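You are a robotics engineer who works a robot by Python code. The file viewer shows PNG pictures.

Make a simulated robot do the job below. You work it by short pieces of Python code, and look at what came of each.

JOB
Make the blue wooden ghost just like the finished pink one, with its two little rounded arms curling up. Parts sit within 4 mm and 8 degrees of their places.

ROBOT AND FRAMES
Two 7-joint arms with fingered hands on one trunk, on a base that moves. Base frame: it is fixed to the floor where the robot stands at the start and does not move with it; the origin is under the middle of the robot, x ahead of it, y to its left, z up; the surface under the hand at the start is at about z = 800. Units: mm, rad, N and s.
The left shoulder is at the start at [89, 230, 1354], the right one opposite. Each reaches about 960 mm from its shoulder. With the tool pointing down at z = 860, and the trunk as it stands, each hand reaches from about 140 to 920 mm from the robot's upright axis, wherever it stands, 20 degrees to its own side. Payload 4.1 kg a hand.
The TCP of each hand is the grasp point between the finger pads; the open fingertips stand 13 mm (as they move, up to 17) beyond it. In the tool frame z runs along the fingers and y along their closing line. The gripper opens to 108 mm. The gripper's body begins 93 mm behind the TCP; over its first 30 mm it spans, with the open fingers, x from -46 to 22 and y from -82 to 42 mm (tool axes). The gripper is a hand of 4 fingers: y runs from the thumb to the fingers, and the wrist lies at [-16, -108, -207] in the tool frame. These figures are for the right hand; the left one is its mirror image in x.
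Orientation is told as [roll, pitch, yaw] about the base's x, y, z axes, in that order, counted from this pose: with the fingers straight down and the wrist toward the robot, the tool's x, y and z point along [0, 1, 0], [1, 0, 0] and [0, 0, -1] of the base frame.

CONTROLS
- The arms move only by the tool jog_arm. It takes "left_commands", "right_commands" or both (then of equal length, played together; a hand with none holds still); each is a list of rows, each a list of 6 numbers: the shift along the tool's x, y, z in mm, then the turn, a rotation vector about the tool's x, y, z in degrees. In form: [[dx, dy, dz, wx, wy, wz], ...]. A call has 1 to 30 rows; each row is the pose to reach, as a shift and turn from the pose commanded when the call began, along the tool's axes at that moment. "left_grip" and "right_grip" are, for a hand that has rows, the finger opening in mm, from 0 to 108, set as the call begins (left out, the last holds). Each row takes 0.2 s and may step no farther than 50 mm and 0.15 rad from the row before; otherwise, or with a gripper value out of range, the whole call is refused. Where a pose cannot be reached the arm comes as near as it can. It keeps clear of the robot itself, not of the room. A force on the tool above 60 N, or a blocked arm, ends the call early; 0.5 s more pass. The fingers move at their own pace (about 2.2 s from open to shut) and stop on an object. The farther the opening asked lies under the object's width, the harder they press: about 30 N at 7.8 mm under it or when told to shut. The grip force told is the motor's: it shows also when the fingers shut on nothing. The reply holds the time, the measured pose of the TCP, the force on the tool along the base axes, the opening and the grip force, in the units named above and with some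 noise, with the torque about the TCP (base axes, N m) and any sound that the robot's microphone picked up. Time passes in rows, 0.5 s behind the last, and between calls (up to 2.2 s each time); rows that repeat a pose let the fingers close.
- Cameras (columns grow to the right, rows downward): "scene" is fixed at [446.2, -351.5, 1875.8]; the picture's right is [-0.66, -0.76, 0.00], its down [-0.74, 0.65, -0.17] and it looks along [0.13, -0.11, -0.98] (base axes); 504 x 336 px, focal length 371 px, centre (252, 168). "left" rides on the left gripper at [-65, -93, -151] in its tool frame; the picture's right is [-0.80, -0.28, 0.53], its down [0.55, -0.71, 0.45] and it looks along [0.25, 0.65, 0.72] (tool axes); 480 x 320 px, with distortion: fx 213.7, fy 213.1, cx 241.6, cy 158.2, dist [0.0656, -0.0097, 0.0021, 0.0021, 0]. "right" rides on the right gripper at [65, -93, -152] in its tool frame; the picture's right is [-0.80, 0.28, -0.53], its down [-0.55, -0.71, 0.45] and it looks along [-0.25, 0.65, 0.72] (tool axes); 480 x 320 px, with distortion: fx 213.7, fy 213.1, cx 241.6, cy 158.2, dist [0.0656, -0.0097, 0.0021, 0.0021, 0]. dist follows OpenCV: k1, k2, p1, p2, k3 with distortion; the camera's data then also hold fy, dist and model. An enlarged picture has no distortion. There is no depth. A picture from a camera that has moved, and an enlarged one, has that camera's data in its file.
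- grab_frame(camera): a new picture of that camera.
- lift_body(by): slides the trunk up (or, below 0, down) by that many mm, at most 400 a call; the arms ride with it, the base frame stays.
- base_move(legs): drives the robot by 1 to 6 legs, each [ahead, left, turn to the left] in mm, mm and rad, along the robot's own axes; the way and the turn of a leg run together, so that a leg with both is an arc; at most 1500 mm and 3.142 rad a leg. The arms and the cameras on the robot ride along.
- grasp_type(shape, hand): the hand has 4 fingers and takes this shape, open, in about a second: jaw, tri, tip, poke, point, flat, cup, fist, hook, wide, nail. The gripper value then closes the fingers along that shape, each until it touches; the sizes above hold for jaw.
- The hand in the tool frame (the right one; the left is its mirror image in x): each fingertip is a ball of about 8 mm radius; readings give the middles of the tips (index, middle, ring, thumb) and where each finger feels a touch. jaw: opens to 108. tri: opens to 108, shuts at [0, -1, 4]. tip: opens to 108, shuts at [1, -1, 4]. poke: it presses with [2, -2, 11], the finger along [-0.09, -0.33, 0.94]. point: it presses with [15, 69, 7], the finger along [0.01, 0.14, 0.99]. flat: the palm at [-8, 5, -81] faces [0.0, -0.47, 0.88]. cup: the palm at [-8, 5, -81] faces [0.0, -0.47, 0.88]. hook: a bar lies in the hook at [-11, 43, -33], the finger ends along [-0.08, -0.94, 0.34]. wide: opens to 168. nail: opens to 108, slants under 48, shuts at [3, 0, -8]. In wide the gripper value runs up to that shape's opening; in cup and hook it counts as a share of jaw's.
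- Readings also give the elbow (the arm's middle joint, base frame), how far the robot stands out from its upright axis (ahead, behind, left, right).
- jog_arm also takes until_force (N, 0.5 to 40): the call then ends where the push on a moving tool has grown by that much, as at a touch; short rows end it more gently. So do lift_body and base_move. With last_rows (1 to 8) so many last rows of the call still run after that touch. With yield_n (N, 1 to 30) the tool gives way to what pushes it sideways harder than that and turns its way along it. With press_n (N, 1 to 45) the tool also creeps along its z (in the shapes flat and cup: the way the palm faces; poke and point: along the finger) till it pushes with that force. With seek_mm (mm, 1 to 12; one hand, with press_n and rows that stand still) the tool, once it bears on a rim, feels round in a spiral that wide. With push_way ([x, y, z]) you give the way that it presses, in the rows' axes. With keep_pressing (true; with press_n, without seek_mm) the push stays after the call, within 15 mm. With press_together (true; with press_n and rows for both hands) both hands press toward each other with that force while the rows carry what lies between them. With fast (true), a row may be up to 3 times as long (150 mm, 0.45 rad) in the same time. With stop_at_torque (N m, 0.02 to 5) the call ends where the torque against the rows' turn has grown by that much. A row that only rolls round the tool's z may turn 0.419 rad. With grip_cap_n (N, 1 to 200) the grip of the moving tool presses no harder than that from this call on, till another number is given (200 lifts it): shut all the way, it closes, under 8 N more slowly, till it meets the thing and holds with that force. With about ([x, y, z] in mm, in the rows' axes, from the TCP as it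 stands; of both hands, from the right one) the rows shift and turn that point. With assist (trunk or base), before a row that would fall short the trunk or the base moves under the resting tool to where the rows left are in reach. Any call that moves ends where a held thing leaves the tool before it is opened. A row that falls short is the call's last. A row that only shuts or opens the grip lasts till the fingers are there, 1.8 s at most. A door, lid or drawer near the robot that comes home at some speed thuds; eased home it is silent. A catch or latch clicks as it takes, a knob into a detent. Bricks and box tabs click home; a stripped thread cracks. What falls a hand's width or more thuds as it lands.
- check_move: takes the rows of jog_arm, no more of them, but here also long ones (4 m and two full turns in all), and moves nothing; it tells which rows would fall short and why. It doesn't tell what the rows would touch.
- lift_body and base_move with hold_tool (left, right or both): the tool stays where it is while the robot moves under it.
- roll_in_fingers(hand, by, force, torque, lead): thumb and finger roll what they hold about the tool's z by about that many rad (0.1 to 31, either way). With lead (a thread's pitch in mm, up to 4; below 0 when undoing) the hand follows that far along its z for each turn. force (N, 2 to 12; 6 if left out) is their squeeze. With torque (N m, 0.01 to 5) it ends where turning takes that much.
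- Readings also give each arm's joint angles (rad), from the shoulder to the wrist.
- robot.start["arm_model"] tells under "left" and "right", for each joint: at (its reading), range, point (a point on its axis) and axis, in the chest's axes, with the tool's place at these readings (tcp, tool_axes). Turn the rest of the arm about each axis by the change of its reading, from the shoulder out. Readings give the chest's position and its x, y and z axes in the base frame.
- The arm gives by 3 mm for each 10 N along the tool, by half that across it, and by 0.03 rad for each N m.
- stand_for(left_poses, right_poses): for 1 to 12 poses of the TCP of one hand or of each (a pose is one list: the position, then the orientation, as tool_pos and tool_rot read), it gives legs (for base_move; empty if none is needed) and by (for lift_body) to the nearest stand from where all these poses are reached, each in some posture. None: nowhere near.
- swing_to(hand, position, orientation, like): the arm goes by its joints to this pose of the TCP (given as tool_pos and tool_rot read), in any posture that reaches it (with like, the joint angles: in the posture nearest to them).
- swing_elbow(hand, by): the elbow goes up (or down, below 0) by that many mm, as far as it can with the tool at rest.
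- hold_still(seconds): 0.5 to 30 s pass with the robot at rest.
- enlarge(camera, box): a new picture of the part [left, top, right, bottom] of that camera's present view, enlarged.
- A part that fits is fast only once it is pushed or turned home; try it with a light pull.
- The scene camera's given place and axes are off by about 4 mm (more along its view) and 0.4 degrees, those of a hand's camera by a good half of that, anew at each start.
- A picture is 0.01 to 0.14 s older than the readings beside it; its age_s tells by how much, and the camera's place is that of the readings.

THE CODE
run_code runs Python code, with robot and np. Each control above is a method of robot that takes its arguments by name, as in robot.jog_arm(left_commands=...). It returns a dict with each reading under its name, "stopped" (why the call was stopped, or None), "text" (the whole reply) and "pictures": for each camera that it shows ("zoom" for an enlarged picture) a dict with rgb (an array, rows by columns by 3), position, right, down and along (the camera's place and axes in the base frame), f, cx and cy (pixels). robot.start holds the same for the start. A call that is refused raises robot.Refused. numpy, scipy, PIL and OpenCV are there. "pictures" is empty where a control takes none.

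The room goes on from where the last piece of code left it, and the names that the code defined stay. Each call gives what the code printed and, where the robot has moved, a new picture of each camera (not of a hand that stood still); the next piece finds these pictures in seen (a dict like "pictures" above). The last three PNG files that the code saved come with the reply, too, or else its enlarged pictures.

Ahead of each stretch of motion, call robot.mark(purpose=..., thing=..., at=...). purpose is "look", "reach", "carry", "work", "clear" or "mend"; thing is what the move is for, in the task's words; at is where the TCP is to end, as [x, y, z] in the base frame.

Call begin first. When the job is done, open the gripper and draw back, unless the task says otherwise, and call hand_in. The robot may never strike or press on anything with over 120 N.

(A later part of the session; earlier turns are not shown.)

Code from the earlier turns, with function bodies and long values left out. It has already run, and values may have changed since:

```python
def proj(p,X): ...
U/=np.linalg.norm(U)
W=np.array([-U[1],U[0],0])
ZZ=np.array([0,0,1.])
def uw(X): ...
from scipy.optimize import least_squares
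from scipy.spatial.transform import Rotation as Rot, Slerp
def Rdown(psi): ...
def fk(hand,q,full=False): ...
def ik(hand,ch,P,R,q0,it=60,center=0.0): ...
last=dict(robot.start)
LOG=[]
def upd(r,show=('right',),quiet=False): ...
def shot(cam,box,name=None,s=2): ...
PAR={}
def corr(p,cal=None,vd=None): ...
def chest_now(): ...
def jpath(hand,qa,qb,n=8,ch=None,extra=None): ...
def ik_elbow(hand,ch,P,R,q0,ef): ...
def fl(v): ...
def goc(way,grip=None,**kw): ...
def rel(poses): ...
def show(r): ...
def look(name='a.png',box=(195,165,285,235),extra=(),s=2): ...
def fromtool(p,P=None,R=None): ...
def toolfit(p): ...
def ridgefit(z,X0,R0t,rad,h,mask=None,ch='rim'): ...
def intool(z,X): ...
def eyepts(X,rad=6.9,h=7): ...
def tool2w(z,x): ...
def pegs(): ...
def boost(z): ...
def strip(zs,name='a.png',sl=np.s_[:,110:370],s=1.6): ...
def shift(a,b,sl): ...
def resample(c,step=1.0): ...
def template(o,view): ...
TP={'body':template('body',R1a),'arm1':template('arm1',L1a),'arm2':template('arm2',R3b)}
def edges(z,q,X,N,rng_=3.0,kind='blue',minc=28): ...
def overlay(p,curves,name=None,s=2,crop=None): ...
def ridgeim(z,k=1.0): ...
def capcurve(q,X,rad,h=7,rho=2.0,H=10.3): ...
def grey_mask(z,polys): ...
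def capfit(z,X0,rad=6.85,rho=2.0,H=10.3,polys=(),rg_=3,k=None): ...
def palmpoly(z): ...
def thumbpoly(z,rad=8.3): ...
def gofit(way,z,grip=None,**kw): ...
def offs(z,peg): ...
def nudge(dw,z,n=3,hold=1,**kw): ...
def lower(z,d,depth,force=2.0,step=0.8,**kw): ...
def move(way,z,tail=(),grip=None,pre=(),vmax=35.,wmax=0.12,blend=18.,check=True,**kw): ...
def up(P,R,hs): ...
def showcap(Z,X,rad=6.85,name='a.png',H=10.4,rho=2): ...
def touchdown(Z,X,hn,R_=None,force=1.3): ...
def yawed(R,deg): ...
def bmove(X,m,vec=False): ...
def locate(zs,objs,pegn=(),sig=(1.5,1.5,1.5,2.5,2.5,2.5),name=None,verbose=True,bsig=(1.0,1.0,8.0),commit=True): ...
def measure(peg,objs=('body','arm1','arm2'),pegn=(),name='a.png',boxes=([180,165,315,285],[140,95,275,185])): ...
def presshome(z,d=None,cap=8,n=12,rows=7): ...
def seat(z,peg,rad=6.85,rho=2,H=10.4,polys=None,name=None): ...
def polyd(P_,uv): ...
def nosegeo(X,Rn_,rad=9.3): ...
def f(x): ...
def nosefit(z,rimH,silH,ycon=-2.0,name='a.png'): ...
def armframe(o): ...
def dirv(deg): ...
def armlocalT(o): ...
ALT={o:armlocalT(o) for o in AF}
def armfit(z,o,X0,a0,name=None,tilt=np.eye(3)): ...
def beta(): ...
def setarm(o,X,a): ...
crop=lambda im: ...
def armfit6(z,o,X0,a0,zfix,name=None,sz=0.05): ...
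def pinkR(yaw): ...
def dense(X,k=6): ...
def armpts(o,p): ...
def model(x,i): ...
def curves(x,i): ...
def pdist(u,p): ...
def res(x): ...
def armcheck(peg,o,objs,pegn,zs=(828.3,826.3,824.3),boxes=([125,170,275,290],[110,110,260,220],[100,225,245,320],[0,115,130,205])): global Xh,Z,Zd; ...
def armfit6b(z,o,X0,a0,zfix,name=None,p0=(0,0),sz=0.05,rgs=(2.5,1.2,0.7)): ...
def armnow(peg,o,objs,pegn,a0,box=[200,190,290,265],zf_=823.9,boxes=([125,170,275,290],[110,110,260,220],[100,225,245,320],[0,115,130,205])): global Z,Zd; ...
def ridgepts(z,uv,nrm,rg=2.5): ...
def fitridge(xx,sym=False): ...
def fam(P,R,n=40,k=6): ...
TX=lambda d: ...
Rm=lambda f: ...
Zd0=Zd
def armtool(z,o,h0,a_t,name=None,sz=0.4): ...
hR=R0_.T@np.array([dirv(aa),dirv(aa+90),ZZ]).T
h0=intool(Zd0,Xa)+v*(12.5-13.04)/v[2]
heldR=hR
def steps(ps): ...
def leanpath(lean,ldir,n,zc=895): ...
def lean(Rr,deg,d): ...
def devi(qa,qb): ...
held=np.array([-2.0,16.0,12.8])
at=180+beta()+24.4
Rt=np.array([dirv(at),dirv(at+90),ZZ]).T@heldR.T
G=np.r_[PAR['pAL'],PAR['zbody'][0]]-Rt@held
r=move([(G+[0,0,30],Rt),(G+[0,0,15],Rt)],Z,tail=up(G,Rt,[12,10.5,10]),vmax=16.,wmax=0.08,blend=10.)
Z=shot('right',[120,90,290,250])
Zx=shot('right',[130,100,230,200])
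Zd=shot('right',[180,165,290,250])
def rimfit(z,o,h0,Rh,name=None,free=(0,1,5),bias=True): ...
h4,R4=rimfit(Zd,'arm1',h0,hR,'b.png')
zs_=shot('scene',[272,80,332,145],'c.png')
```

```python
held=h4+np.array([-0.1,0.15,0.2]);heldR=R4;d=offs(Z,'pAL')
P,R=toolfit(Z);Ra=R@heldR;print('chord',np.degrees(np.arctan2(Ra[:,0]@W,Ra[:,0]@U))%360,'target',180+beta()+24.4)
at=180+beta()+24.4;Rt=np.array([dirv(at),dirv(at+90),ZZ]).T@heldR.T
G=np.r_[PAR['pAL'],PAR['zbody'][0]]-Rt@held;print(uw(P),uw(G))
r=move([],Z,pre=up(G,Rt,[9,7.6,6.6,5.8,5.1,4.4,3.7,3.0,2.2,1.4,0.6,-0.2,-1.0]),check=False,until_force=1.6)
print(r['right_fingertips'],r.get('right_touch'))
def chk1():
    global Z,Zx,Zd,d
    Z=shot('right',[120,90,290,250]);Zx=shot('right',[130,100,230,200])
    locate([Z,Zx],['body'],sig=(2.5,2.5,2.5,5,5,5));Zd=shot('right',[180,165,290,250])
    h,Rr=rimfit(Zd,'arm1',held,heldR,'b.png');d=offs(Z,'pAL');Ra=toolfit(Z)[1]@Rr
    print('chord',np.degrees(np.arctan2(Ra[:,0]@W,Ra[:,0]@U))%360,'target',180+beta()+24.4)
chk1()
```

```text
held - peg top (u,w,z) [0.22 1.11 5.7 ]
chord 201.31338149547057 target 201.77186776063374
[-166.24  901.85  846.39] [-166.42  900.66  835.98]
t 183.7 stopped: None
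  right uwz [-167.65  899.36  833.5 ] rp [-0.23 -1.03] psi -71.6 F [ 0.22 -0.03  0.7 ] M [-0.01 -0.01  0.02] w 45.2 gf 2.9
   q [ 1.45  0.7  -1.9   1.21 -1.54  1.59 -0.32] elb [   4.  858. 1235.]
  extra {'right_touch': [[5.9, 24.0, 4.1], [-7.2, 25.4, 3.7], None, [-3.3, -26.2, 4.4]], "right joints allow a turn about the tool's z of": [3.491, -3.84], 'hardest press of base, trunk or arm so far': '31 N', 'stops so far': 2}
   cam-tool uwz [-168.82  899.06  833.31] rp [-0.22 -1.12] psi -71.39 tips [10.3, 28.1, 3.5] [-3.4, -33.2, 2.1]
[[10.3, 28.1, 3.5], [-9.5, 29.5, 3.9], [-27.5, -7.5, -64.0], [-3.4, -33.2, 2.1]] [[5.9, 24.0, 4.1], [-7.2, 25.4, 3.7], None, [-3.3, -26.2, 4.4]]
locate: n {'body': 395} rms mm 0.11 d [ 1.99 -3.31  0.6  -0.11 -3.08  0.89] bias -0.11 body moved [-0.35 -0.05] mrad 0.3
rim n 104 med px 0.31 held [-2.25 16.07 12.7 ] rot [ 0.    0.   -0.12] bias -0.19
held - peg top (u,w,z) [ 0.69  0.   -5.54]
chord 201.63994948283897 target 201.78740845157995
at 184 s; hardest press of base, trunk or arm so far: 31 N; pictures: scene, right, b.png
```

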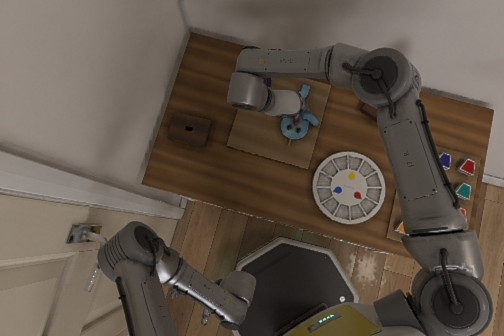

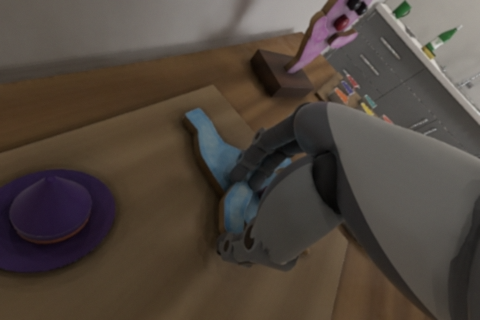

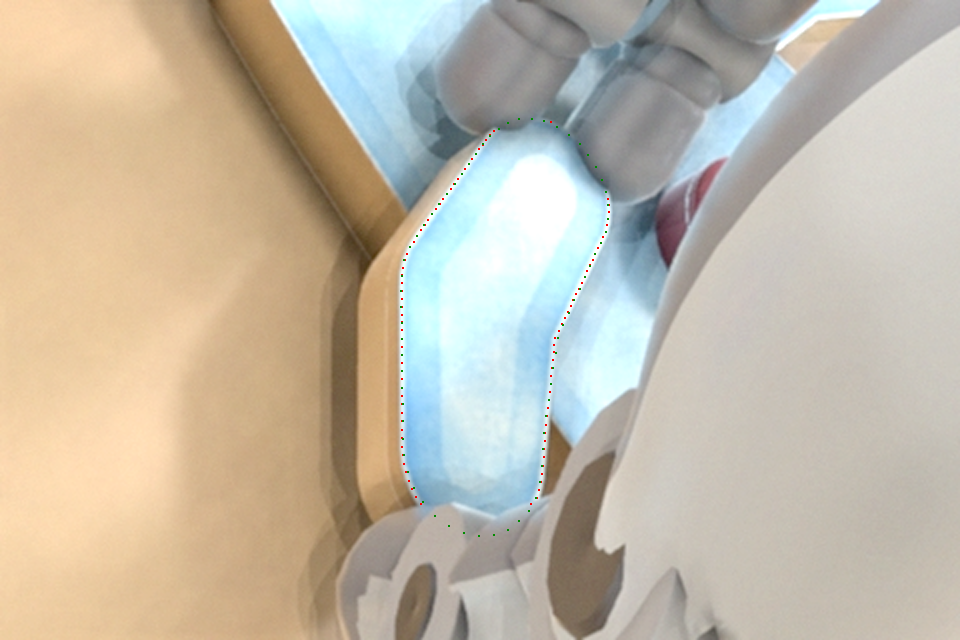

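```python
robot.mark(purpose='work',thing='ghost arm',at=fl(G))
r=upd(robot.jog_arm(right_commands=[[0,0,0,0,0,0]]*4,press_n=2.5));show(r);print(r['right_fingertips'],r.get('right_touch'))
chk1()
zs_=shot('scene',[50,205,140,295],'c.png')
```

```text
t 184.7 stopped: None
  right uwz [-168.51  899.71  833.2 ] rp [-0.11 -1.03] psi -71.6 F [-0.83  0.21  2.2 ] M [-0.03 -0.04  0.  ] w 45.2 gf 2.7
   q [ 1.45  0.7  -1.9   1.21 -1.54  1.59 -0.32] elb [   4.  857. 1231.]
  extra {'left_mean force': [-0.29, 0.21, 0.29], 'right_mean force': [-0.17, -0.13, 1.18], 'right_touch': [[5.9, 24.0, 5.1], [-7.5, 25.3, 4.6], None, [-2.8, -25.7, 3.3]], "right joints allow a turn about the tool's z of": [3.491, -3.84], 'hardest press of base, trunk or arm so far': '31 N', 'stops so far': 2}
   cam-tool uwz [-167.72  897.98  832.1 ] rp [-0.19 -1.15] psi -71.48 tips [10.3, 28.1, 3.5] [-3.4, -33.2, 2.1]
[[10.3, 28.1, 3.5], [-9.5, 29.5, 3.9], [-27.5, -7.5, -64.0], [-3.4, -33.2, 2.1]] [[5.9, 24.0, 5.1], [-7.5, 25.3, 4.6], None, [-2.8, -25.7, 3.3]]
locate: n {'body': 398} rms mm 0.10 d [ 1.1  -3.25 -0.6  -0.58 -3.49  0.1 ] bias -0.11 body moved [-0.16 -0.12] mrad -0.8
rim n 104 med px 0.26 held [-2.54 16.42 12.7 ] rot [ 0.    0.   -0.15] bias -0.08
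held - peg top (u,w,z) [ 0.51 -0.44 -6.47]
chord 201.55667919270394 target 201.7432128875684
at 185 s; hardest press of base, trunk or arm so far: 31 N; pictures: scene, b.png, c.png
```

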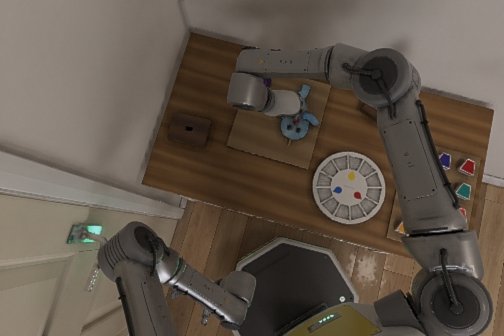

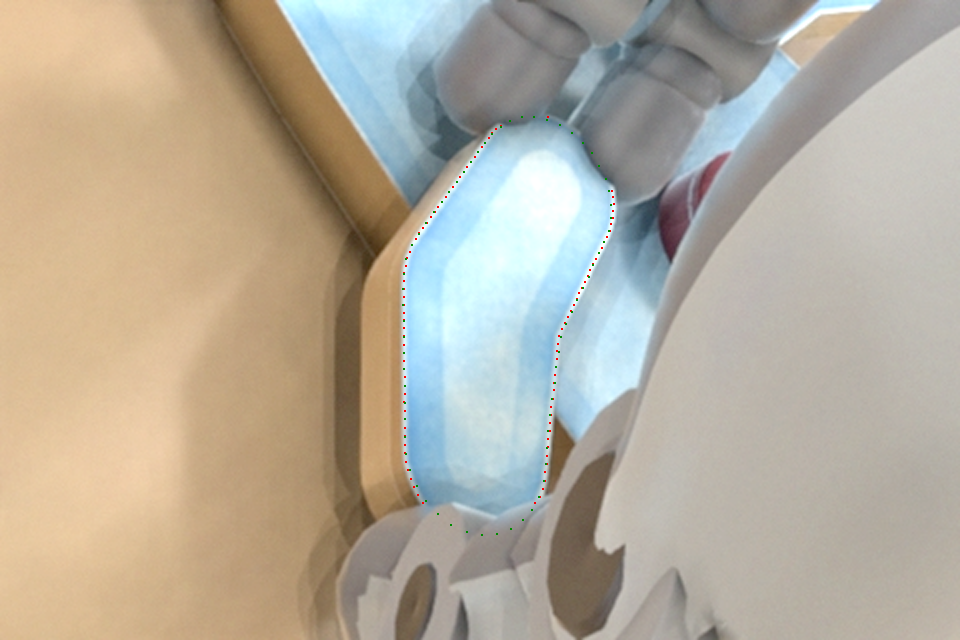

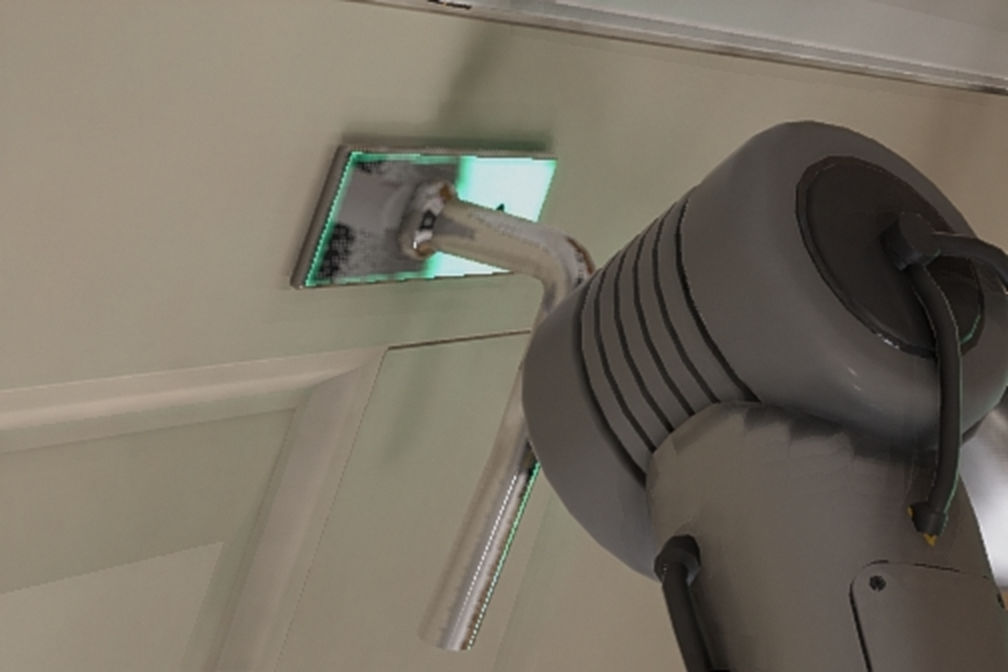

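```python
r=upd(robot.jog_arm(right_commands=[[0,0,0,1.7*f,0,0] for f in (0.4,0.8,1,1,1)],about=[0,22,8],press_n=3.5,right_grip=0.0,grip_cap_n=3.5));show(r);print(r['right_fingertips'],r.get('right_touch'))
chk1()
```

```text
t 185.9 stopped: None
  right uwz [-167.52  899.03  833.3 ] rp [-0.06  0.63] psi -71.4 F [0.03 0.22 3.6 ] M [ 0.05 -0.1   0.03] w 45.3 gf 3.3
   q [ 1.45  0.72 -1.89  1.23 -1.54  1.57 -0.32] elb [  11.  860. 1235.]
  extra {'left_mean force': [-0.42, 0.17, -0.28], 'right_mean force': [0.13, 0.51, 3.35], 'right_touch': [[9.4, 27.0, 8.7], [-8.3, 25.6, 6.7], None, [-3.0, -24.9, 2.8]], "right joints allow a turn about the tool's z of": [3.84, -3.84], 'hardest press of base, trunk or arm so far': '31 N', 'stops so far': 2}
   cam-tool uwz [-168.14  898.81  833.63] rp [-0.1   0.55] psi -71.38 tips [8.9, 28.6, 4.0] [-3.7, -32.3, 3.0]
[[8.9, 28.6, 4.0], [-10.1, 30.5, 5.0], [-27.3, -7.2, -65.9], [-3.7, -32.3, 3.0]] [[9.4, 27.0, 8.7], [-8.3, 25.6, 6.7], None, [-3.0, -24.9, 2.8]]
locate: n {'body': 398} rms mm 0.10 d [ 1.22 -2.42  0.17  0.1  -3.06  1.08] bias -0.10 body moved [-0.25 -0.09] mrad 0.5
rim n 99 med px 0.22 held [-2.73 17.02 12.7 ] rot [-0.    0.78  0.21] bias -0.14
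held - peg top (u,w,z) [ 0.35 -0.22 -6.26]
chord 201.97915454228863 target 201.7722323113579
at 186 s; hardest press of base, trunk or arm so far: 31 N; pictures: scene, b.png
```

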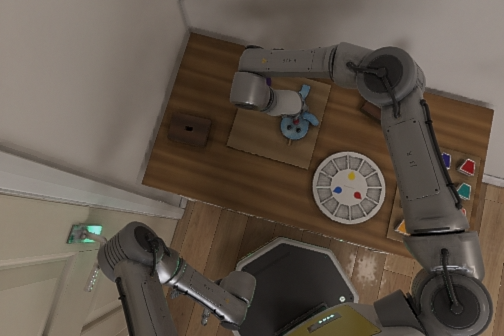

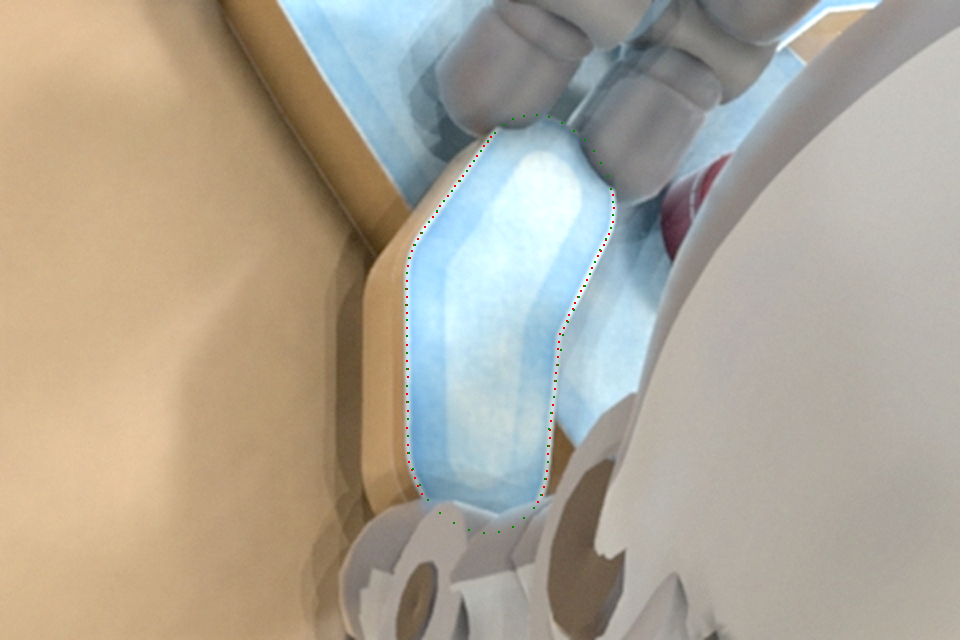

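```python
for i,L in enumerate(LOG):
    if 'heard' in L:
        for M in LOG[i-3:i+1]: print(M.get('t'),M.get('heard'),M.get('right_shape'),'w',M.get('right_gripper_width'),'gf',M.get('right_grasp_force'),'F',M.get('right_wrist_force'),M.get('right_mean force'),'z',M['right_tool_pos'][2],M.get('right_touch'))
        print()
Zd=shot('right',[185,165,275,245]);rimfit(Zd,'arm1',held,heldR,free=(0,1,3,4,5))
Xq,Ra,Xb=armfit6b(Zd,'arm1',np.r_[PAR['pAL'],0],201.8,823.6,'a.png',p0=(0,0),rgs=(1.5,1,0.7));print(uw(Xq-np.r_[PAR['pAL'],823.56]))
L=(TP['body'][0]-Xq)@Ra;m=(L[:,0]>0)&(L[:,0]<30)&(abs(L[:,1])<14);print(L[m][::4].round(1))
```

```text
13.9 None tip w 100.2 gf 0.1 F [0.1, 0.2, 0.5] None z 1048.3 None
20.6 None tip w 100.1 gf 0.0 F [-0.1, 0.7, 0.7] None z 999.7 None
22.6 None tip w 100.1 gf 0.1 F [1.1, -0.2, 0.1] None z 900.8 None
23.9 thud tip w 100.1 gf 0.0 F [0.2, -0.2, 0.4] None z 899.7 None

65.0 None nail w 9.7 gf 1.4 F [-0.3, -0.2, 0.1] [0.28, 0.08, -0.2] z 828.8 [[0.7, 6.6, -7.2], None, None, [1.1, -7.3, -8.2]]
65.9 None nail w 9.7 gf 2.1 F [0.2, 0.3, -0.6] None z 828.2 [[1.0, 7.4, -7.2], None, None, [0.3, -5.8, -7.6]]
68.1 None nail w 9.6 gf 2.2 F [-0.4, -0.2, 1.4] None z 822.5 [[2.2, 7.1, -6.6], None, None, [1.2, -7.3, -8.0]]
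69.6 snap nail w 11.3 gf 7.8 F [-2.7, 0.2, 12.0] [-1.92, -0.61, 10.03] z 820.7 [[2.8, 7.6, -5.2], None, None, [2.6, -8.0, -4.3]]

83.5 None nail w 10.3 gf 1.3 F [0.6, -0.2, -0.3] None z 827.8 [[0.6, 7.4, -7.5], None, None, [1.1, -6.7, -8.2]]
85.2 None nail w 10.3 gf 1.7 F [0.4, -0.6, 1.4] None z 822.3 [[1.3, 7.0, -7.5], None, None, [1.7, -6.3, -7.5]]
87.1 None nail w 12.0 gf 8.2 F [-3.0, -0.9, 11.0] [-1.62, -0.78, 10.98] z 819.2 [[3.8, 5.8, -4.9], None, None, [2.5, -9.1, -4.8]]
88.6 snap nail w 13.7 gf 15.0 F [-4.5, -1.0, 18.4] [-3.18, -1.31, 17.95] z 817.7 [[2.6, 6.5, -6.4], None, None, [0.3, -10.0, -3.8]]

114.3 None nail w 16.8 gf 3.1 F [2.4, -2.2, 12.0] None z 821.0 [[4.8, 9.9, -1.8], None, None, [4.2, -11.0, -4.5]]
115.8 None nail w 34.7 gf 0.0 F [-0.2, 0.6, 0.5] None z 822.8 None
117.1 None nail w 29.1 gf 0.0 F [-0.5, 0.2, -0.5] None z 838.0 None
120.6 snap nail w 0.0 gf 11.5 F [0.6, 0.4, 14.0] [0.59, 0.59, 12.09] z 831.1 None

154.5 None tri w 32.4 gf 0.0 F [0.8, 0.3, 0.4] None z 849.2 None
155.8 None tri w 6.7 gf 0.1 F [0.6, 0.5, 0.2] None z 850.4 None
159.4 None tri w 0.2 gf 11.8 F [0.6, 0.1, -0.4] None z 843.3 None
161.1 snap tri w 0.2 gf 12.0 F [0.0, 0.3, 1.7] None z 842.2 None

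rim n 99 med px 0.21 held [-2.67 17.14 12.7 ] rot [-0.36  1.2   0.42] bias -0.10
n 58 10 med 0.03 chord 201.1 roll -2.1 pitch -2.6
[-0.76 -0.32  0.04]
[[  3.9 -13.3  -0.7]
 [  5.8 -10.2  -0.7]
 [  7.7  -7.1  -0.6]
 [  9.6  -4.   -0.6]
 [ 11.4  -0.9  -0.6]
 [ 13.2   2.3  -0.6]
 [ 15.    5.5  -0.5]
 [ 16.7   8.7  -0.5]
 [ 18.5  11.9  -0.5]]
at 186 s; hardest press of base, trunk or arm so far: 31 N; pictures: a.png
```

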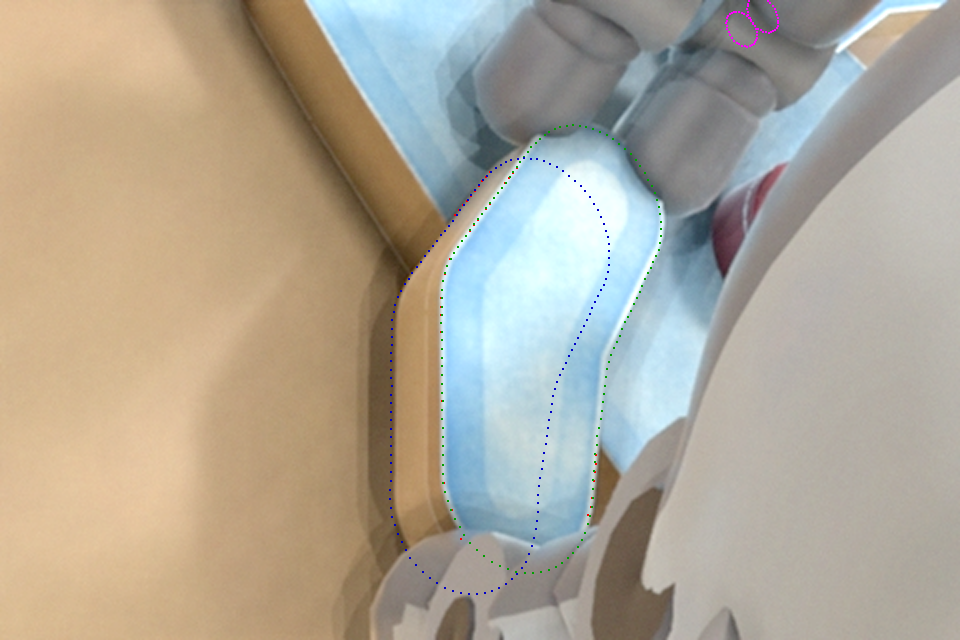

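```python
r=upd(robot.jog_arm(right_commands=[[0,0,0,-0.5*f,0,0] for f in (0.2,0.5,1,1,1,1)],about=[0,22,8],press_n=8,right_grip=0.0,grip_cap_n=6));show(r);print(r['right_fingertips'],r.get('right_touch'))
chk1()
```

```text
t 187.6 stopped: None
  right uwz [-167.85  898.9   833.2 ] rp [-0.23 -0.11] psi -71.5 F [0.31 0.27 9.9 ] M [ 0.22 -0.25 -0.02] w 44.2 gf 6.1
   q [ 1.45  0.71 -1.9   1.22 -1.54  1.58 -0.33] elb [   7.  862. 1236.]
  extra {'left_mean force': [-0.11, -0.17, 0.06], 'right_mean force': [0.45, -0.96, 7.92], 'right_touch': [[11.1, 28.0, 11.4], [-7.0, 26.1, 3.7], None, [-2.5, -24.8, 2.8]], "right joints allow a turn about the tool's z of": [3.665, -3.84], 'hardest press of base, trunk or arm so far': '31 N', 'stops so far': 2}
   cam-tool uwz [-168.19  898.19  833.17] rp [-0.27  0.02] psi -71.43 tips [8.9, 28.6, 4.0] [-3.7, -32.3, 3.0]
[[8.9, 28.6, 4.0], [-9.0, 29.8, 3.9], [-27.5, -5.1, -71.0], [-3.7, -32.3, 3.0]] [[11.1, 28.0, 11.4], [-7.0, 26.1, 3.7], None, [-2.5, -24.8, 2.8]]
locate: n {'body': 399} rms mm 0.12 d [ 0.96 -2.76 -0.35  0.6  -2.98  1.38] bias -0.11 body moved [-0.18 -0.12] mrad 0.4
rim n 99 med px 0.20 held [-2.53 16.78 12.7 ] rot [0.   0.   0.13] bias -0.13
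held - peg top (u,w,z) [ 0.33 -0.21 -6.14]
chord 201.8452486605811 target 201.7970828833856
at 188 s; hardest press of base, trunk or arm so far: 31 N; pictures: scene, b.png
```

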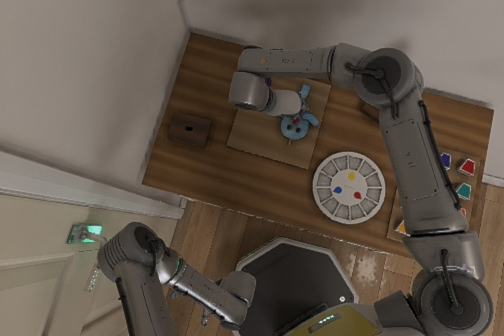

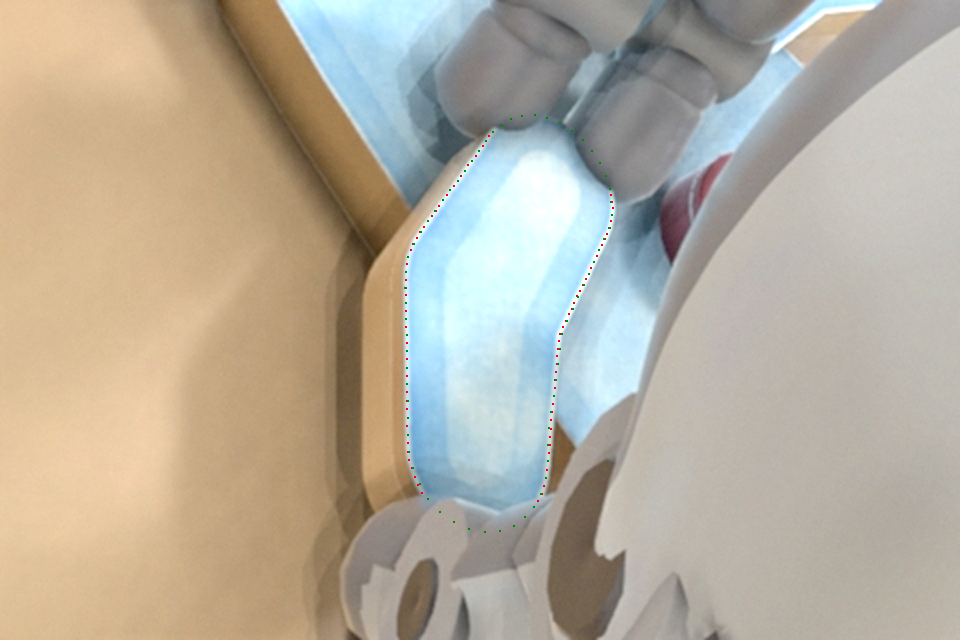

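```python
r=upd(robot.jog_arm(right_commands=[[0,0,0,-2.2*f,0.6*f,0] for f in (0.25,0.5,0.75,1,1)],about=[0,28,8],press_n=10,right_grip=0.0,grip_cap_n=8));show(r);print(r['right_fingertips'],r.get('right_touch'))
chk1()
```

```text
t 189.1 stopped: None
  right uwz [-166.86  898.58  831.2 ] rp [ 0.46 -2.01] psi -71.3 F [-0.06  1.5   8.6 ] M [ 0.01 -0.12  0.03] w 45.3 gf 8.3
   q [ 1.45  0.69 -1.91  1.2  -1.55  1.6  -0.31] elb [  -2.  856. 1232.]
  extra {'right_touch': [[7.7, 25.3, 7.4], [-9.3, 25.9, 7.3], None, [-2.7, -24.9, 3.9]], "right joints allow a turn about the tool's z of": [3.491, -3.84], 'heard': 'snap', 'hardest press of base, trunk or arm so far': '31 N', 'stops so far': 2}
   cam-tool uwz [-168.3   897.73  830.91] rp [ 0.5 -1.9] psi -71.22 tips [8.9, 28.6, 4.0] [-2.3, -31.4, 3.4]
[[8.9, 28.6, 4.0], [-9.0, 29.8, 3.9], [-27.5, -5.1, -71.0], [-2.3, -31.4, 3.4]] [[7.7, 25.3, 7.4], [-9.3, 25.9, 7.3], None, [-2.7, -24.9, 3.9]]
locate: n {'body': 397} rms mm 0.11 d [ 1.17 -3.23 -1.11  0.79 -2.04  0.28] bias -0.11 body moved [-0.11 -0.11] mrad -1.5
rim n 99 med px 0.20 held [-2.82 17.66 12.7 ] rot [ 0.  -0.   0.8] bias -0.06
held - peg top (u,w,z) [ 0.51 -0.19 -6.8 ]
chord 202.77179822103693 target 201.70872464896067
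at 189 s; hardest press of base, trunk or arm so far: 31 N; pictures: scene, b.png
```

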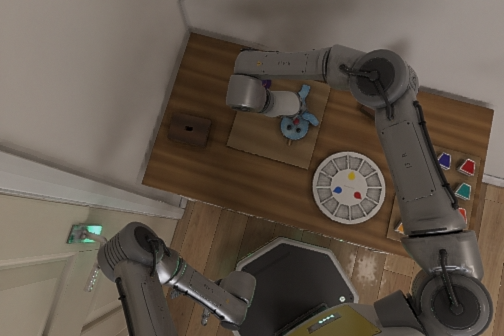

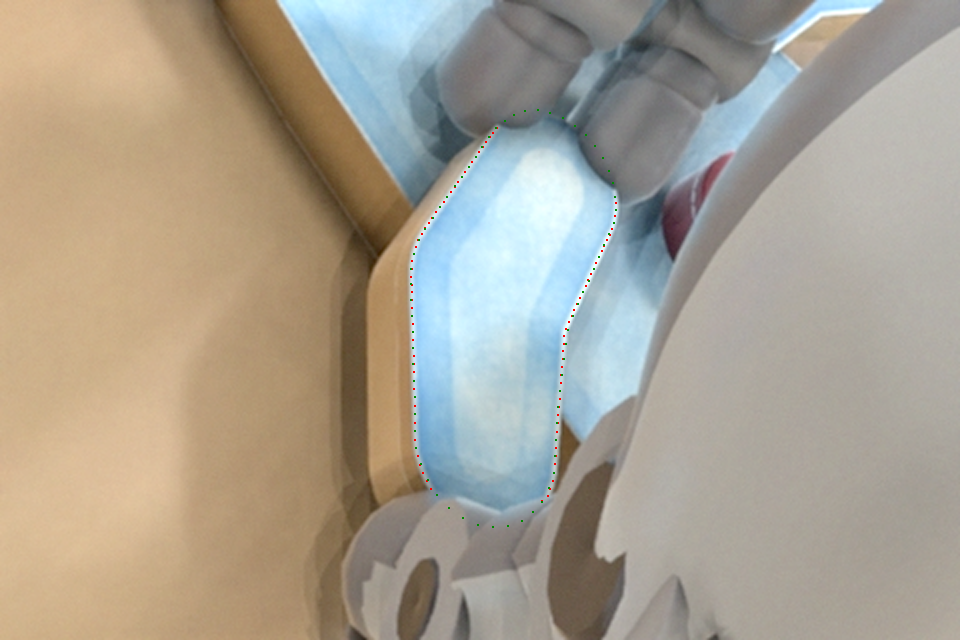

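```python
def bframe():
    b_=beta();return np.r_[(PAR['pAL']+PAR['pAR'])/2,PAR['zbody'][0]],np.array([dirv(b_),dirv(b_+90),ZZ]).T
Ob,Bax=bframe();Bout=(TP['body'][0]-Ob)@Bax;Bn=TP['body'][1]@Bax
for y in (-85,-80,-70,-65,-60,-55,-50,-45,-40,-35,-30,-20,0,40,60,70,75,80,85,88):
    m=np.where(np.diff(np.sign(np.r_[Bout[:,1],Bout[0,1]]-y))!=0)[0];xs=[np.interp(y,*(lambda a,b:((a[1],b[1]),(a[0],b[0])) if a[1]<b[1] else ((b[1],a[1]),(b[0],a[0])))(Bout[i],Bout[(i+1)%len(Bout)])) for i in m];print(y,np.round(sorted(xs),1),end=' | ')
print(Bout[:,1].min(),Bout[:,1].max())
print(Bout[Bout[:,1]>Bout[:,1].max()-3][:,:2].round(1).tolist())
for k in ('A','B','C','D','Db','s1','s2','s3','s4'): print(k,uw(np.r_[PAR[k],0][:3]).round(1))
from scipy.spatial import ConvexHull
x_,y_=Bout[:,0],Bout[:,1];cr=x_*np.roll(y_,-1)-np.roll(x_,-1)*y_;A_=cr.sum()/2;print('area',A_,'com',((x_+np.roll(x_,-1))*cr).sum()/6/A_,((y_+np.roll(y_,-1))*cr).sum()/6/A_)
zs_=shot('scene',[160,105,220,155],'a.png')
```

```text
-85 [] | -80 [] | -70 [-20.9  24. ] | -65 [-27.   29.8] | -60 [-31.1  33.9] | -55 [-34.2  36.9] | -50 [-36.4  39.1] | -45 [-37.7  40.4] | -40 [-38.3  41. ] | -35 [-38.4  41. ] | -30 [-38.   40.5] | -20 [-37.1  39. ] | 0 [-35.   35.7] | 40 [-29.   12.4] | 60 [-20.7   7.8] | 70 [-13.   10.8] | 75 [-9.9 12.2] | 80 [-9.8 12.4] | 85 [-9.8 12.4] | 88 [-9.8 12.4] | -76.82048529197243 94.89262759716948
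[[12.3, 92.0], [12.1, 92.9], [11.6, 93.7], [10.8, 94.3], [9.9, 94.6], [9.0, 94.8], [8.1, 94.8], [7.1, 94.8], [6.2, 94.8], [5.3, 94.8], [4.4, 94.9], [3.5, 94.9], [2.5, 94.9], [1.6, 94.8], [0.7, 94.8], [-0.2, 94.8], [-1.1, 94.7], [-2.0, 94.8], [-2.9, 94.7], [-3.9, 94.7], [-4.8, 94.7], [-5.7, 94.6], [-6.6, 94.6], [-7.5, 94.5], [-8.4, 94.2], [-9.0, 93.6], [-9.5, 92.9], [-9.6, 92.0]]
A [-476.8  736.1  830.1]
B [-480.2  815.5  830.1]
C [-370.7  819.1  830.1]
D [-367.6  739.8  830.1]
Db [-368.3  740.   804.5]
s1 [-434.9  770.7  830.1]
s2 [-435.7  783.7  830.1]
s3 [-412.8  784.6  830.1]
s4 [-412.1  771.5  830.1]
area 9109.922686132917 com -0.790478725198038 -5.398330103210511
at 189 s; hardest press of base, trunk or arm so far: 31 N; pictures: a.png
```

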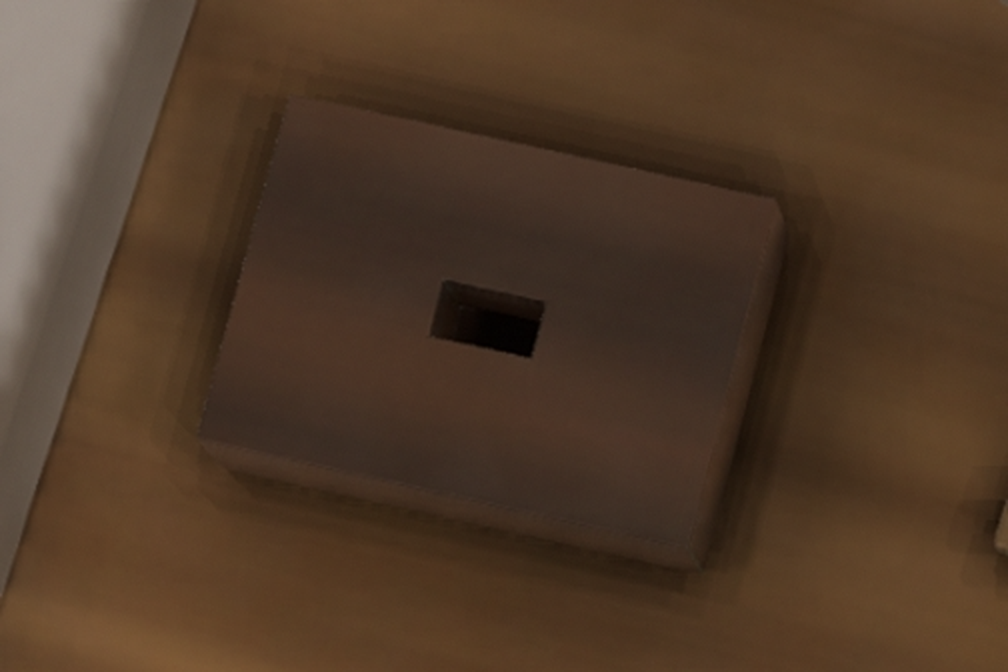

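```python
Sc=np.r_[np.mean([PAR[k][:2] for k in ('s1','s2','s3','s4')],0),830.1]
e_=(np.array(PAR['C'][:2])-PAR['B'][:2]+np.array(PAR['D'][:2])-PAR['A'][:2]);e2_=(np.array(PAR['B'][:2])-PAR['A'][:2]+np.array(PAR['C'][:2])-PAR['D'][:2])
sa=(np.degrees(np.arctan2(e_@W[:2],e_@U[:2]))+np.degrees(np.arctan2(e2_@W[:2],e2_@U[:2]))-90)/2;print(uw(Sc),sa)
Rg=Rdown(beta()-93.5);Gg=Ob+Bax@[1.3,-40.4,0];Gg[2]=810.4+12.0
Bt_R=Rg.T@Bax;Bt_p=Rg.T@(Ob-Gg)      # body frame in the tool
TEN=np.array([1.3,94.8,-6.6])
Bfin=np.array([dirv(sa+180),-ZZ,dirv(sa+270)]).T
def toolfor(Bw,X,xb=TEN): Rw=Bw@Bt_R.T;return X-Rw@(Bt_R@xb+Bt_p),Rw
Pf,Rf=toolfor(Bfin,Sc);print('tcp at the mouth',uw(Pf))
ex=[Bt_R@v+Bt_p for v in (TEN,[1.3,-97,-6.6],[65,-11,5],[-64,-14,5])]
ch=chest_now();qn=np.array(last['right_joint angles'])
qg,e=ik_elbow('right',ch,Gg,Rg,qn,lambda el,q:np.r_[(el[2]-1225)*0.02]);print(qg,e)
Pa=Gg+[0,0,90];qa,e=ik_elbow('right',ch,Pa,Rg,qg,lambda el,q:np.r_[(el[2]-1280)*0.02]);print(qa,e)
Pb=Pf+[0,0,40]+20*U
fam(Pb,Rf,50,6)
qb,e,_=ik('right',ch,Pb,Rf,np.array([0.56,0.07,-0.9,1.3,-1.09,-1.13,0]),50);print(qb,e,devi(qa,qb))
jpath('right',qa,qb,10,extra=ex)
```

```text
[-423.88  777.65  830.1 ] 2.1482119230796
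tcp at the mouth [-423.68  772.21  965.3 ]
[ 1.4   0.77 -1.92  1.26 -1.33  1.56  0.02] 2.2737367544323206e-13
[ 1.52  0.87 -1.87  1.39 -1.29  1.68  0.04] 4.547473508864641e-13
    [ 0.74  0.25 -1.15  1.58 -0.84 -1.42  0.03] margin 0.59 elb [-413. -587.  963.]
    [ 0.43 -0.   -0.57  1.89  2.23  1.06  2.47] margin 0.40 elb [-369. -479.  893.]
    [ 0.34 -0.19 -0.56  1.51 -1.31 -0.83 -0.33] margin 0.21 elb [-313. -426.  886.]
    [ 1.75  0.22 -2.35  1.79  0.27 -1.8   1.18] margin 0.21 elb [-289. -684. 1283.]
[ 0.54  0.08 -0.88  1.54 -1.05 -1.18 -0.16] 0.0004248038372930331 (np.float64(243.0), np.float64(838.0))
0.00 tcp [-128.  862.  912.] elb [  53.  875. 1280.] wr [-237.  857. 1119.] cam [-213.  936. 1064.] z [-0.  0. -1.] [-122.  997.  907.] [-131.  805.  907.] [-63. 888. 919.] [-192.  891.  919.]
0.10 tcp [-213.  792.  860.] elb [  34.  870. 1239.] wr [-256.  814. 1089.] cam [-255.  886. 1020.] z [-0.29 -0.14 -0.95] [-217.  925.  836.] [-214.  735.  863.] [-151.  821.  843.] [-274.  821.  881.]
0.20 tcp [-296.  713.  838.] elb [  20.  861. 1197.] wr [-271.  771. 1063.] cam [-291.  831.  986.] z [-0.56 -0.27 -0.79] [-310.  841.  796.] [-295.  658.  849.] [-243.  737.  799.] [-349.  747.  871.]
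0.30 tcp [-373.  639.  847.] elb [   9.  847. 1154.] wr [-281.  729. 1043.] cam [-320.  777.  966.] z [-0.77 -0.34 -0.54] [-394.  759.  789.] [-371.  586.  868.] [-332.  652.  792.] [-413.  681.  888.]
0.40 tcp [-439.  583.  884.] elb [   2.  829. 1111.] wr [-288.  689. 1029.] cam [-343.  730.  957.] z [-0.92 -0.32 -0.25] [-464.  694.  812.] [-435.  534.  913.] [-414.  581.  819.] [-461.  636.  925.]
0.50 tcp [-489.  556.  938.] elb [  -2.  807. 1070.] wr [-292.  654. 1020.] cam [-357.  692.  955.] z [-0.98 -0.17  0.04] [-515.  657.  852.] [-485.  513.  975.] [-482.  539.  870.] [-492.  619.  971.]
0.60 tcp [-520.  563.  994.] elb [  -2.  780. 1031.] wr [-295.  624. 1016.] cam [-364.  665.  958.] z [-0.96  0.08  0.26] [-545.  652.  895.] [-517.  527. 1037.] [-532.  534.  931.] [-503.  629. 1013.]
0.70 tcp [-528.  602. 1037.] elb [  1. 750. 995.] wr [-295.  600. 1014.] cam [-362.  648.  959.] z [-0.85  0.38  0.36] [-549.  676.  926.] [-526.  573. 1086.] [-559.  567.  984.] [-492.  663. 1039.]
0.80 tcp [-511.  660. 1055.] elb [  6. 717. 962.] wr [-294.  583. 1015.] cam [-351.  639.  956.] z [-0.65  0.68  0.34] [-526.  716.  933.] [-510.  642. 1109.] [-558.  627. 1014.] [-460.  707. 1042.]
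0.90 tcp [-469.  723. 1044.] elb [ 13. 680. 934.] wr [-291.  573. 1016.] cam [-333.  632.  948.] z [-0.37  0.91  0.21] [-476.  756.  913.] [-469.  716. 1101.] [-527.  700. 1011.] [-407.  747. 1020.]
1.00 tcp [-404.  772. 1005.] elb [ 21. 642. 911.] wr [-287.  569. 1015.] cam [-309.  624.  935.] z [-0.04  1.    0.  ] [-404.  778.  870.] [-404.  778. 1062.] [-467.  764.  976.] [-338.  768.  979.]
at 189 s; hardest press of base, trunk or arm so far: 31 N; pictures: none, as the robot has not moved
```

```python
EX=np.array(ex+[[0,70,0],[0,-65,0],[-51,78,-90],[25,78,-90],[65,-93,-152],[-16,-108,-207]])
def wpose(q):
    p,r=fk('right',q);return ch[1]@p+ch[0],ch[1]@r
Ph=Pf+[0,0,22]
qh,e=ik_elbow('right',ch,Ph,Rf,np.array([0.74,0.25,-1.15,1.58,-0.84,-1.42,0.03]),lambda el,q:np.r_[(el[2]-960)*0.02]);print(qh,e)
SS=np.linspace(0,1,15)
def costs(y):
    qa,qb=y[:7],y[7:];A=wpose(qa)[0];B=wpose(qb)[0];o=[]
    for s in SS:
        p,r=wpose(qa+(qb-qa)*s);X=uw(EX@r.T+p);t=np.clip((p-A)@(B-A)/((B-A)@(B-A)),0,1)
        o+=[max(0,np.linalg.norm(p-A-t*(B-A))-150)/5];o+=list(np.maximum(0,-472-X[:,0])/4)+list(np.maximum(0,np.r_[872,872,872,872,872,872,872,872,890,900]-X[:,2])/4)
        o+=list(np.maximum(0,150-np.linalg.norm(X-[-403,429,1080],axis=1))/5)
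    pa,ra=wpose(qa);pb,rb=wpose(qb)
    return np.r_[o,(qa-qg)*1.0,(qb-qh)*1.5,(pa-Gg)/150,(pb-Ph)/100]
s=least_squares(costs,np.r_[qg+(qh-qg)*0.3,qg+(qh-qg)*0.9]);qa,qb=s.x[:7],s.x[7:];print(qa.round(2),qb.round(2),devi(qa,qb))
jpath('right',qa,qb,10,extra=ex)
```

```text
[ 0.74  0.2  -1.15  1.47 -0.86 -1.37  0.07] 2.8421709430404007e-13
[ 1.34  1.26 -1.58  1.75 -1.36  1.22 -0.02] [ 0.72  0.5  -1.25  1.8  -0.83 -1.17  0.08] (np.float64(82.0), np.float64(926.0))
0.00 tcp [-134.  853.  935.] elb [ 206.  890. 1281.] wr [-105.  869. 1167.] cam [-118.  943. 1101.] z [-0.57 -0.07 -0.82] [-134.  987.  915.] [-139.  797.  937.] [-78. 878. 900.] [-184.  886.  974.]
0.10 tcp [-204.  810.  926.] elb [ 185.  893. 1255.] wr [-124.  846. 1143.] cam [-150.  914. 1075.] z [-0.74 -0.14 -0.66] [-206.  941.  894.] [-208.  754.  934.] [-156.  829.  878.] [-243.  847.  972.]
0.20 tcp [-266.  768.  930.] elb [ 166.  893. 1227.] wr [-140.  822. 1120.] cam [-178.  884. 1052.] z [-0.87 -0.16 -0.47] [-271.  895.  884.] [-271.  713.  946.] [-229.  779.  871.] [-293.  812.  979.]
0.30 tcp [-320.  732.  946.] elb [ 149.  890. 1197.] wr [-155.  797. 1099.] cam [-202.  853. 1032.] z [-0.95 -0.13 -0.26] [-326.  853.  886.] [-325.  681.  970.] [-295.  733.  880.] [-334.  784.  992.]
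0.40 tcp [-364.  708.  969.] elb [ 133.  884. 1166.] wr [-167.  770. 1079.] cam [-220.  823. 1014.] z [-1.   -0.05 -0.07] [-370.  820.  894.] [-369.  660. 1000.] [-352.  697.  901.] [-363.  766. 1009.]
0.50 tcp [-397.  696.  995.] elb [ 120.  874. 1135.] wr [-177.  743. 1062.] cam [-234.  794.  999.] z [-0.99  0.09  0.1 ] [-402.  797.  905.] [-402.  654. 1033.] [-399.  675.  927.] [-382.  758. 1025.]
0.60 tcp [-418.  697. 1017.] elb [ 108.  861. 1103.] wr [-186.  716. 1047.] cam [-244.  767.  984.] z [-0.94  0.26  0.21] [-422.  785.  914.] [-423.  663. 1062.] [-433.  668.  955.] [-390.  760. 1035.]
0.70 tcp [-427.  710. 1032.] elb [  98.  845. 1072.] wr [-194.  689. 1034.] cam [-250.  740.  970.] z [-0.85  0.46  0.26] [-430.  781.  917.] [-432.  684. 1082.] [-455.  676.  978.] [-386.  768. 1036.]
0.80 tcp [-423.  730. 1036.] elb [  89.  826. 1041.] wr [-200.  662. 1023.] cam [-252.  714.  957.] z [-0.71  0.66  0.25] [-425.  783.  912.] [-428.  713. 1090.] [-463.  695.  990.] [-373.  778. 1028.]
0.90 tcp [-408.  752. 1027.] elb [  82.  804. 1012.] wr [-205.  636. 1015.] cam [-250.  688.  944.] z [-0.54  0.83  0.17] [-409.  786.  896.] [-412.  744. 1084.] [-458.  720.  989.] [-349.  786. 1009.]
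1.00 tcp [-381.  770. 1007.] elb [ 77. 780. 985.] wr [-209.  611. 1009.] cam [-245.  661.  931.] z [-0.33  0.94  0.05] [-381.  783.  872.] [-384.  772. 1063.] [-438.  745.  975.] [-317.  787.  982.]
at 189 s; hardest press of base, trunk or arm so far: 31 N; pictures: none, as the robot has not moved
```

```python
QA,QB=qa.copy(),qb.copy()
P,R=toolfit(Z);robot.mark(purpose='reach',thing='blue ghost body',at=fl(Gg))
Rm=lambda f:Slerp([0,1],Rot.from_matrix(np.array([R,Rg])))(f).as_matrix()
r=move([(P+[0,0,32],Rm(0.1)),(Gg+[0,0,44],Rg)],Z,pre=up(P,R,[2,3,3.3,6]),tail=up(Gg,Rg,[41,40]),grip=58,vmax=22.,wmax=0.11,blend=14.)
print(r['right_fingertips'])
Z=shot('right',[110,90,290,260],'b.png');Zx=shot('right',[110,100,220,200])
locate([Z,Zx],['body'],sig=(2.5,2.5,2.5,5,5,5))
Xq,Ra,Xb=armfit6b(Z,'arm1',np.r_[PAR['pAL'],0],202,823.6,p0=(0,0),rgs=(1.5,1,0.7));print(uw(Xq-np.r_[PAR['pAL'],823.56]),beta())
zs_=shot('scene',[262,80,332,150],'c.png')
```

```text
t 192.1 stopped: None
  right uwz [-127.7   860.06  857.3 ] rp [-0.34  0.06] psi -96.1 F [-0.02  0.5  -0.8 ] M [-0.03 -0.02  0.02] w 58.4 gf 0.0
   q [ 1.42  0.83 -1.84  1.35 -1.35  1.63  0.06] elb [  48.  877. 1240.]
  extra {"right joints allow a turn about the tool's z of": [3.142, -4.189], 'hardest press of base, trunk or arm so far': '31 N', 'stops so far': 2}
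   cam-tool uwz [-128.86  858.78  858.08] rp [-0.35  0.19] psi -95.92 tips [9.7, 36.9, 3.5] [-4.0, -37.1, 3.1]
[[9.7, 36.9, 3.5], [-9.6, 37.1, 3.8], [-27.2, -8.4, -60.1], [-4.0, -37.1, 3.1]]
locate: n {'body': 465} rms mm 0.11 d [-0.36 -3.28 -0.2  -2.92 -2.97 -0.28] bias -0.19 body moved [-0.2  -0.21] mrad 1.9
n 42 9 med 0.04 chord 201.4 roll -4.7 pitch -5.4
[-1.68  0.09  0.04] -2.5835987725297094
at 192 s; hardest press of base, trunk or arm so far: 31 N; pictures: scene, right, b.png, c.png
```

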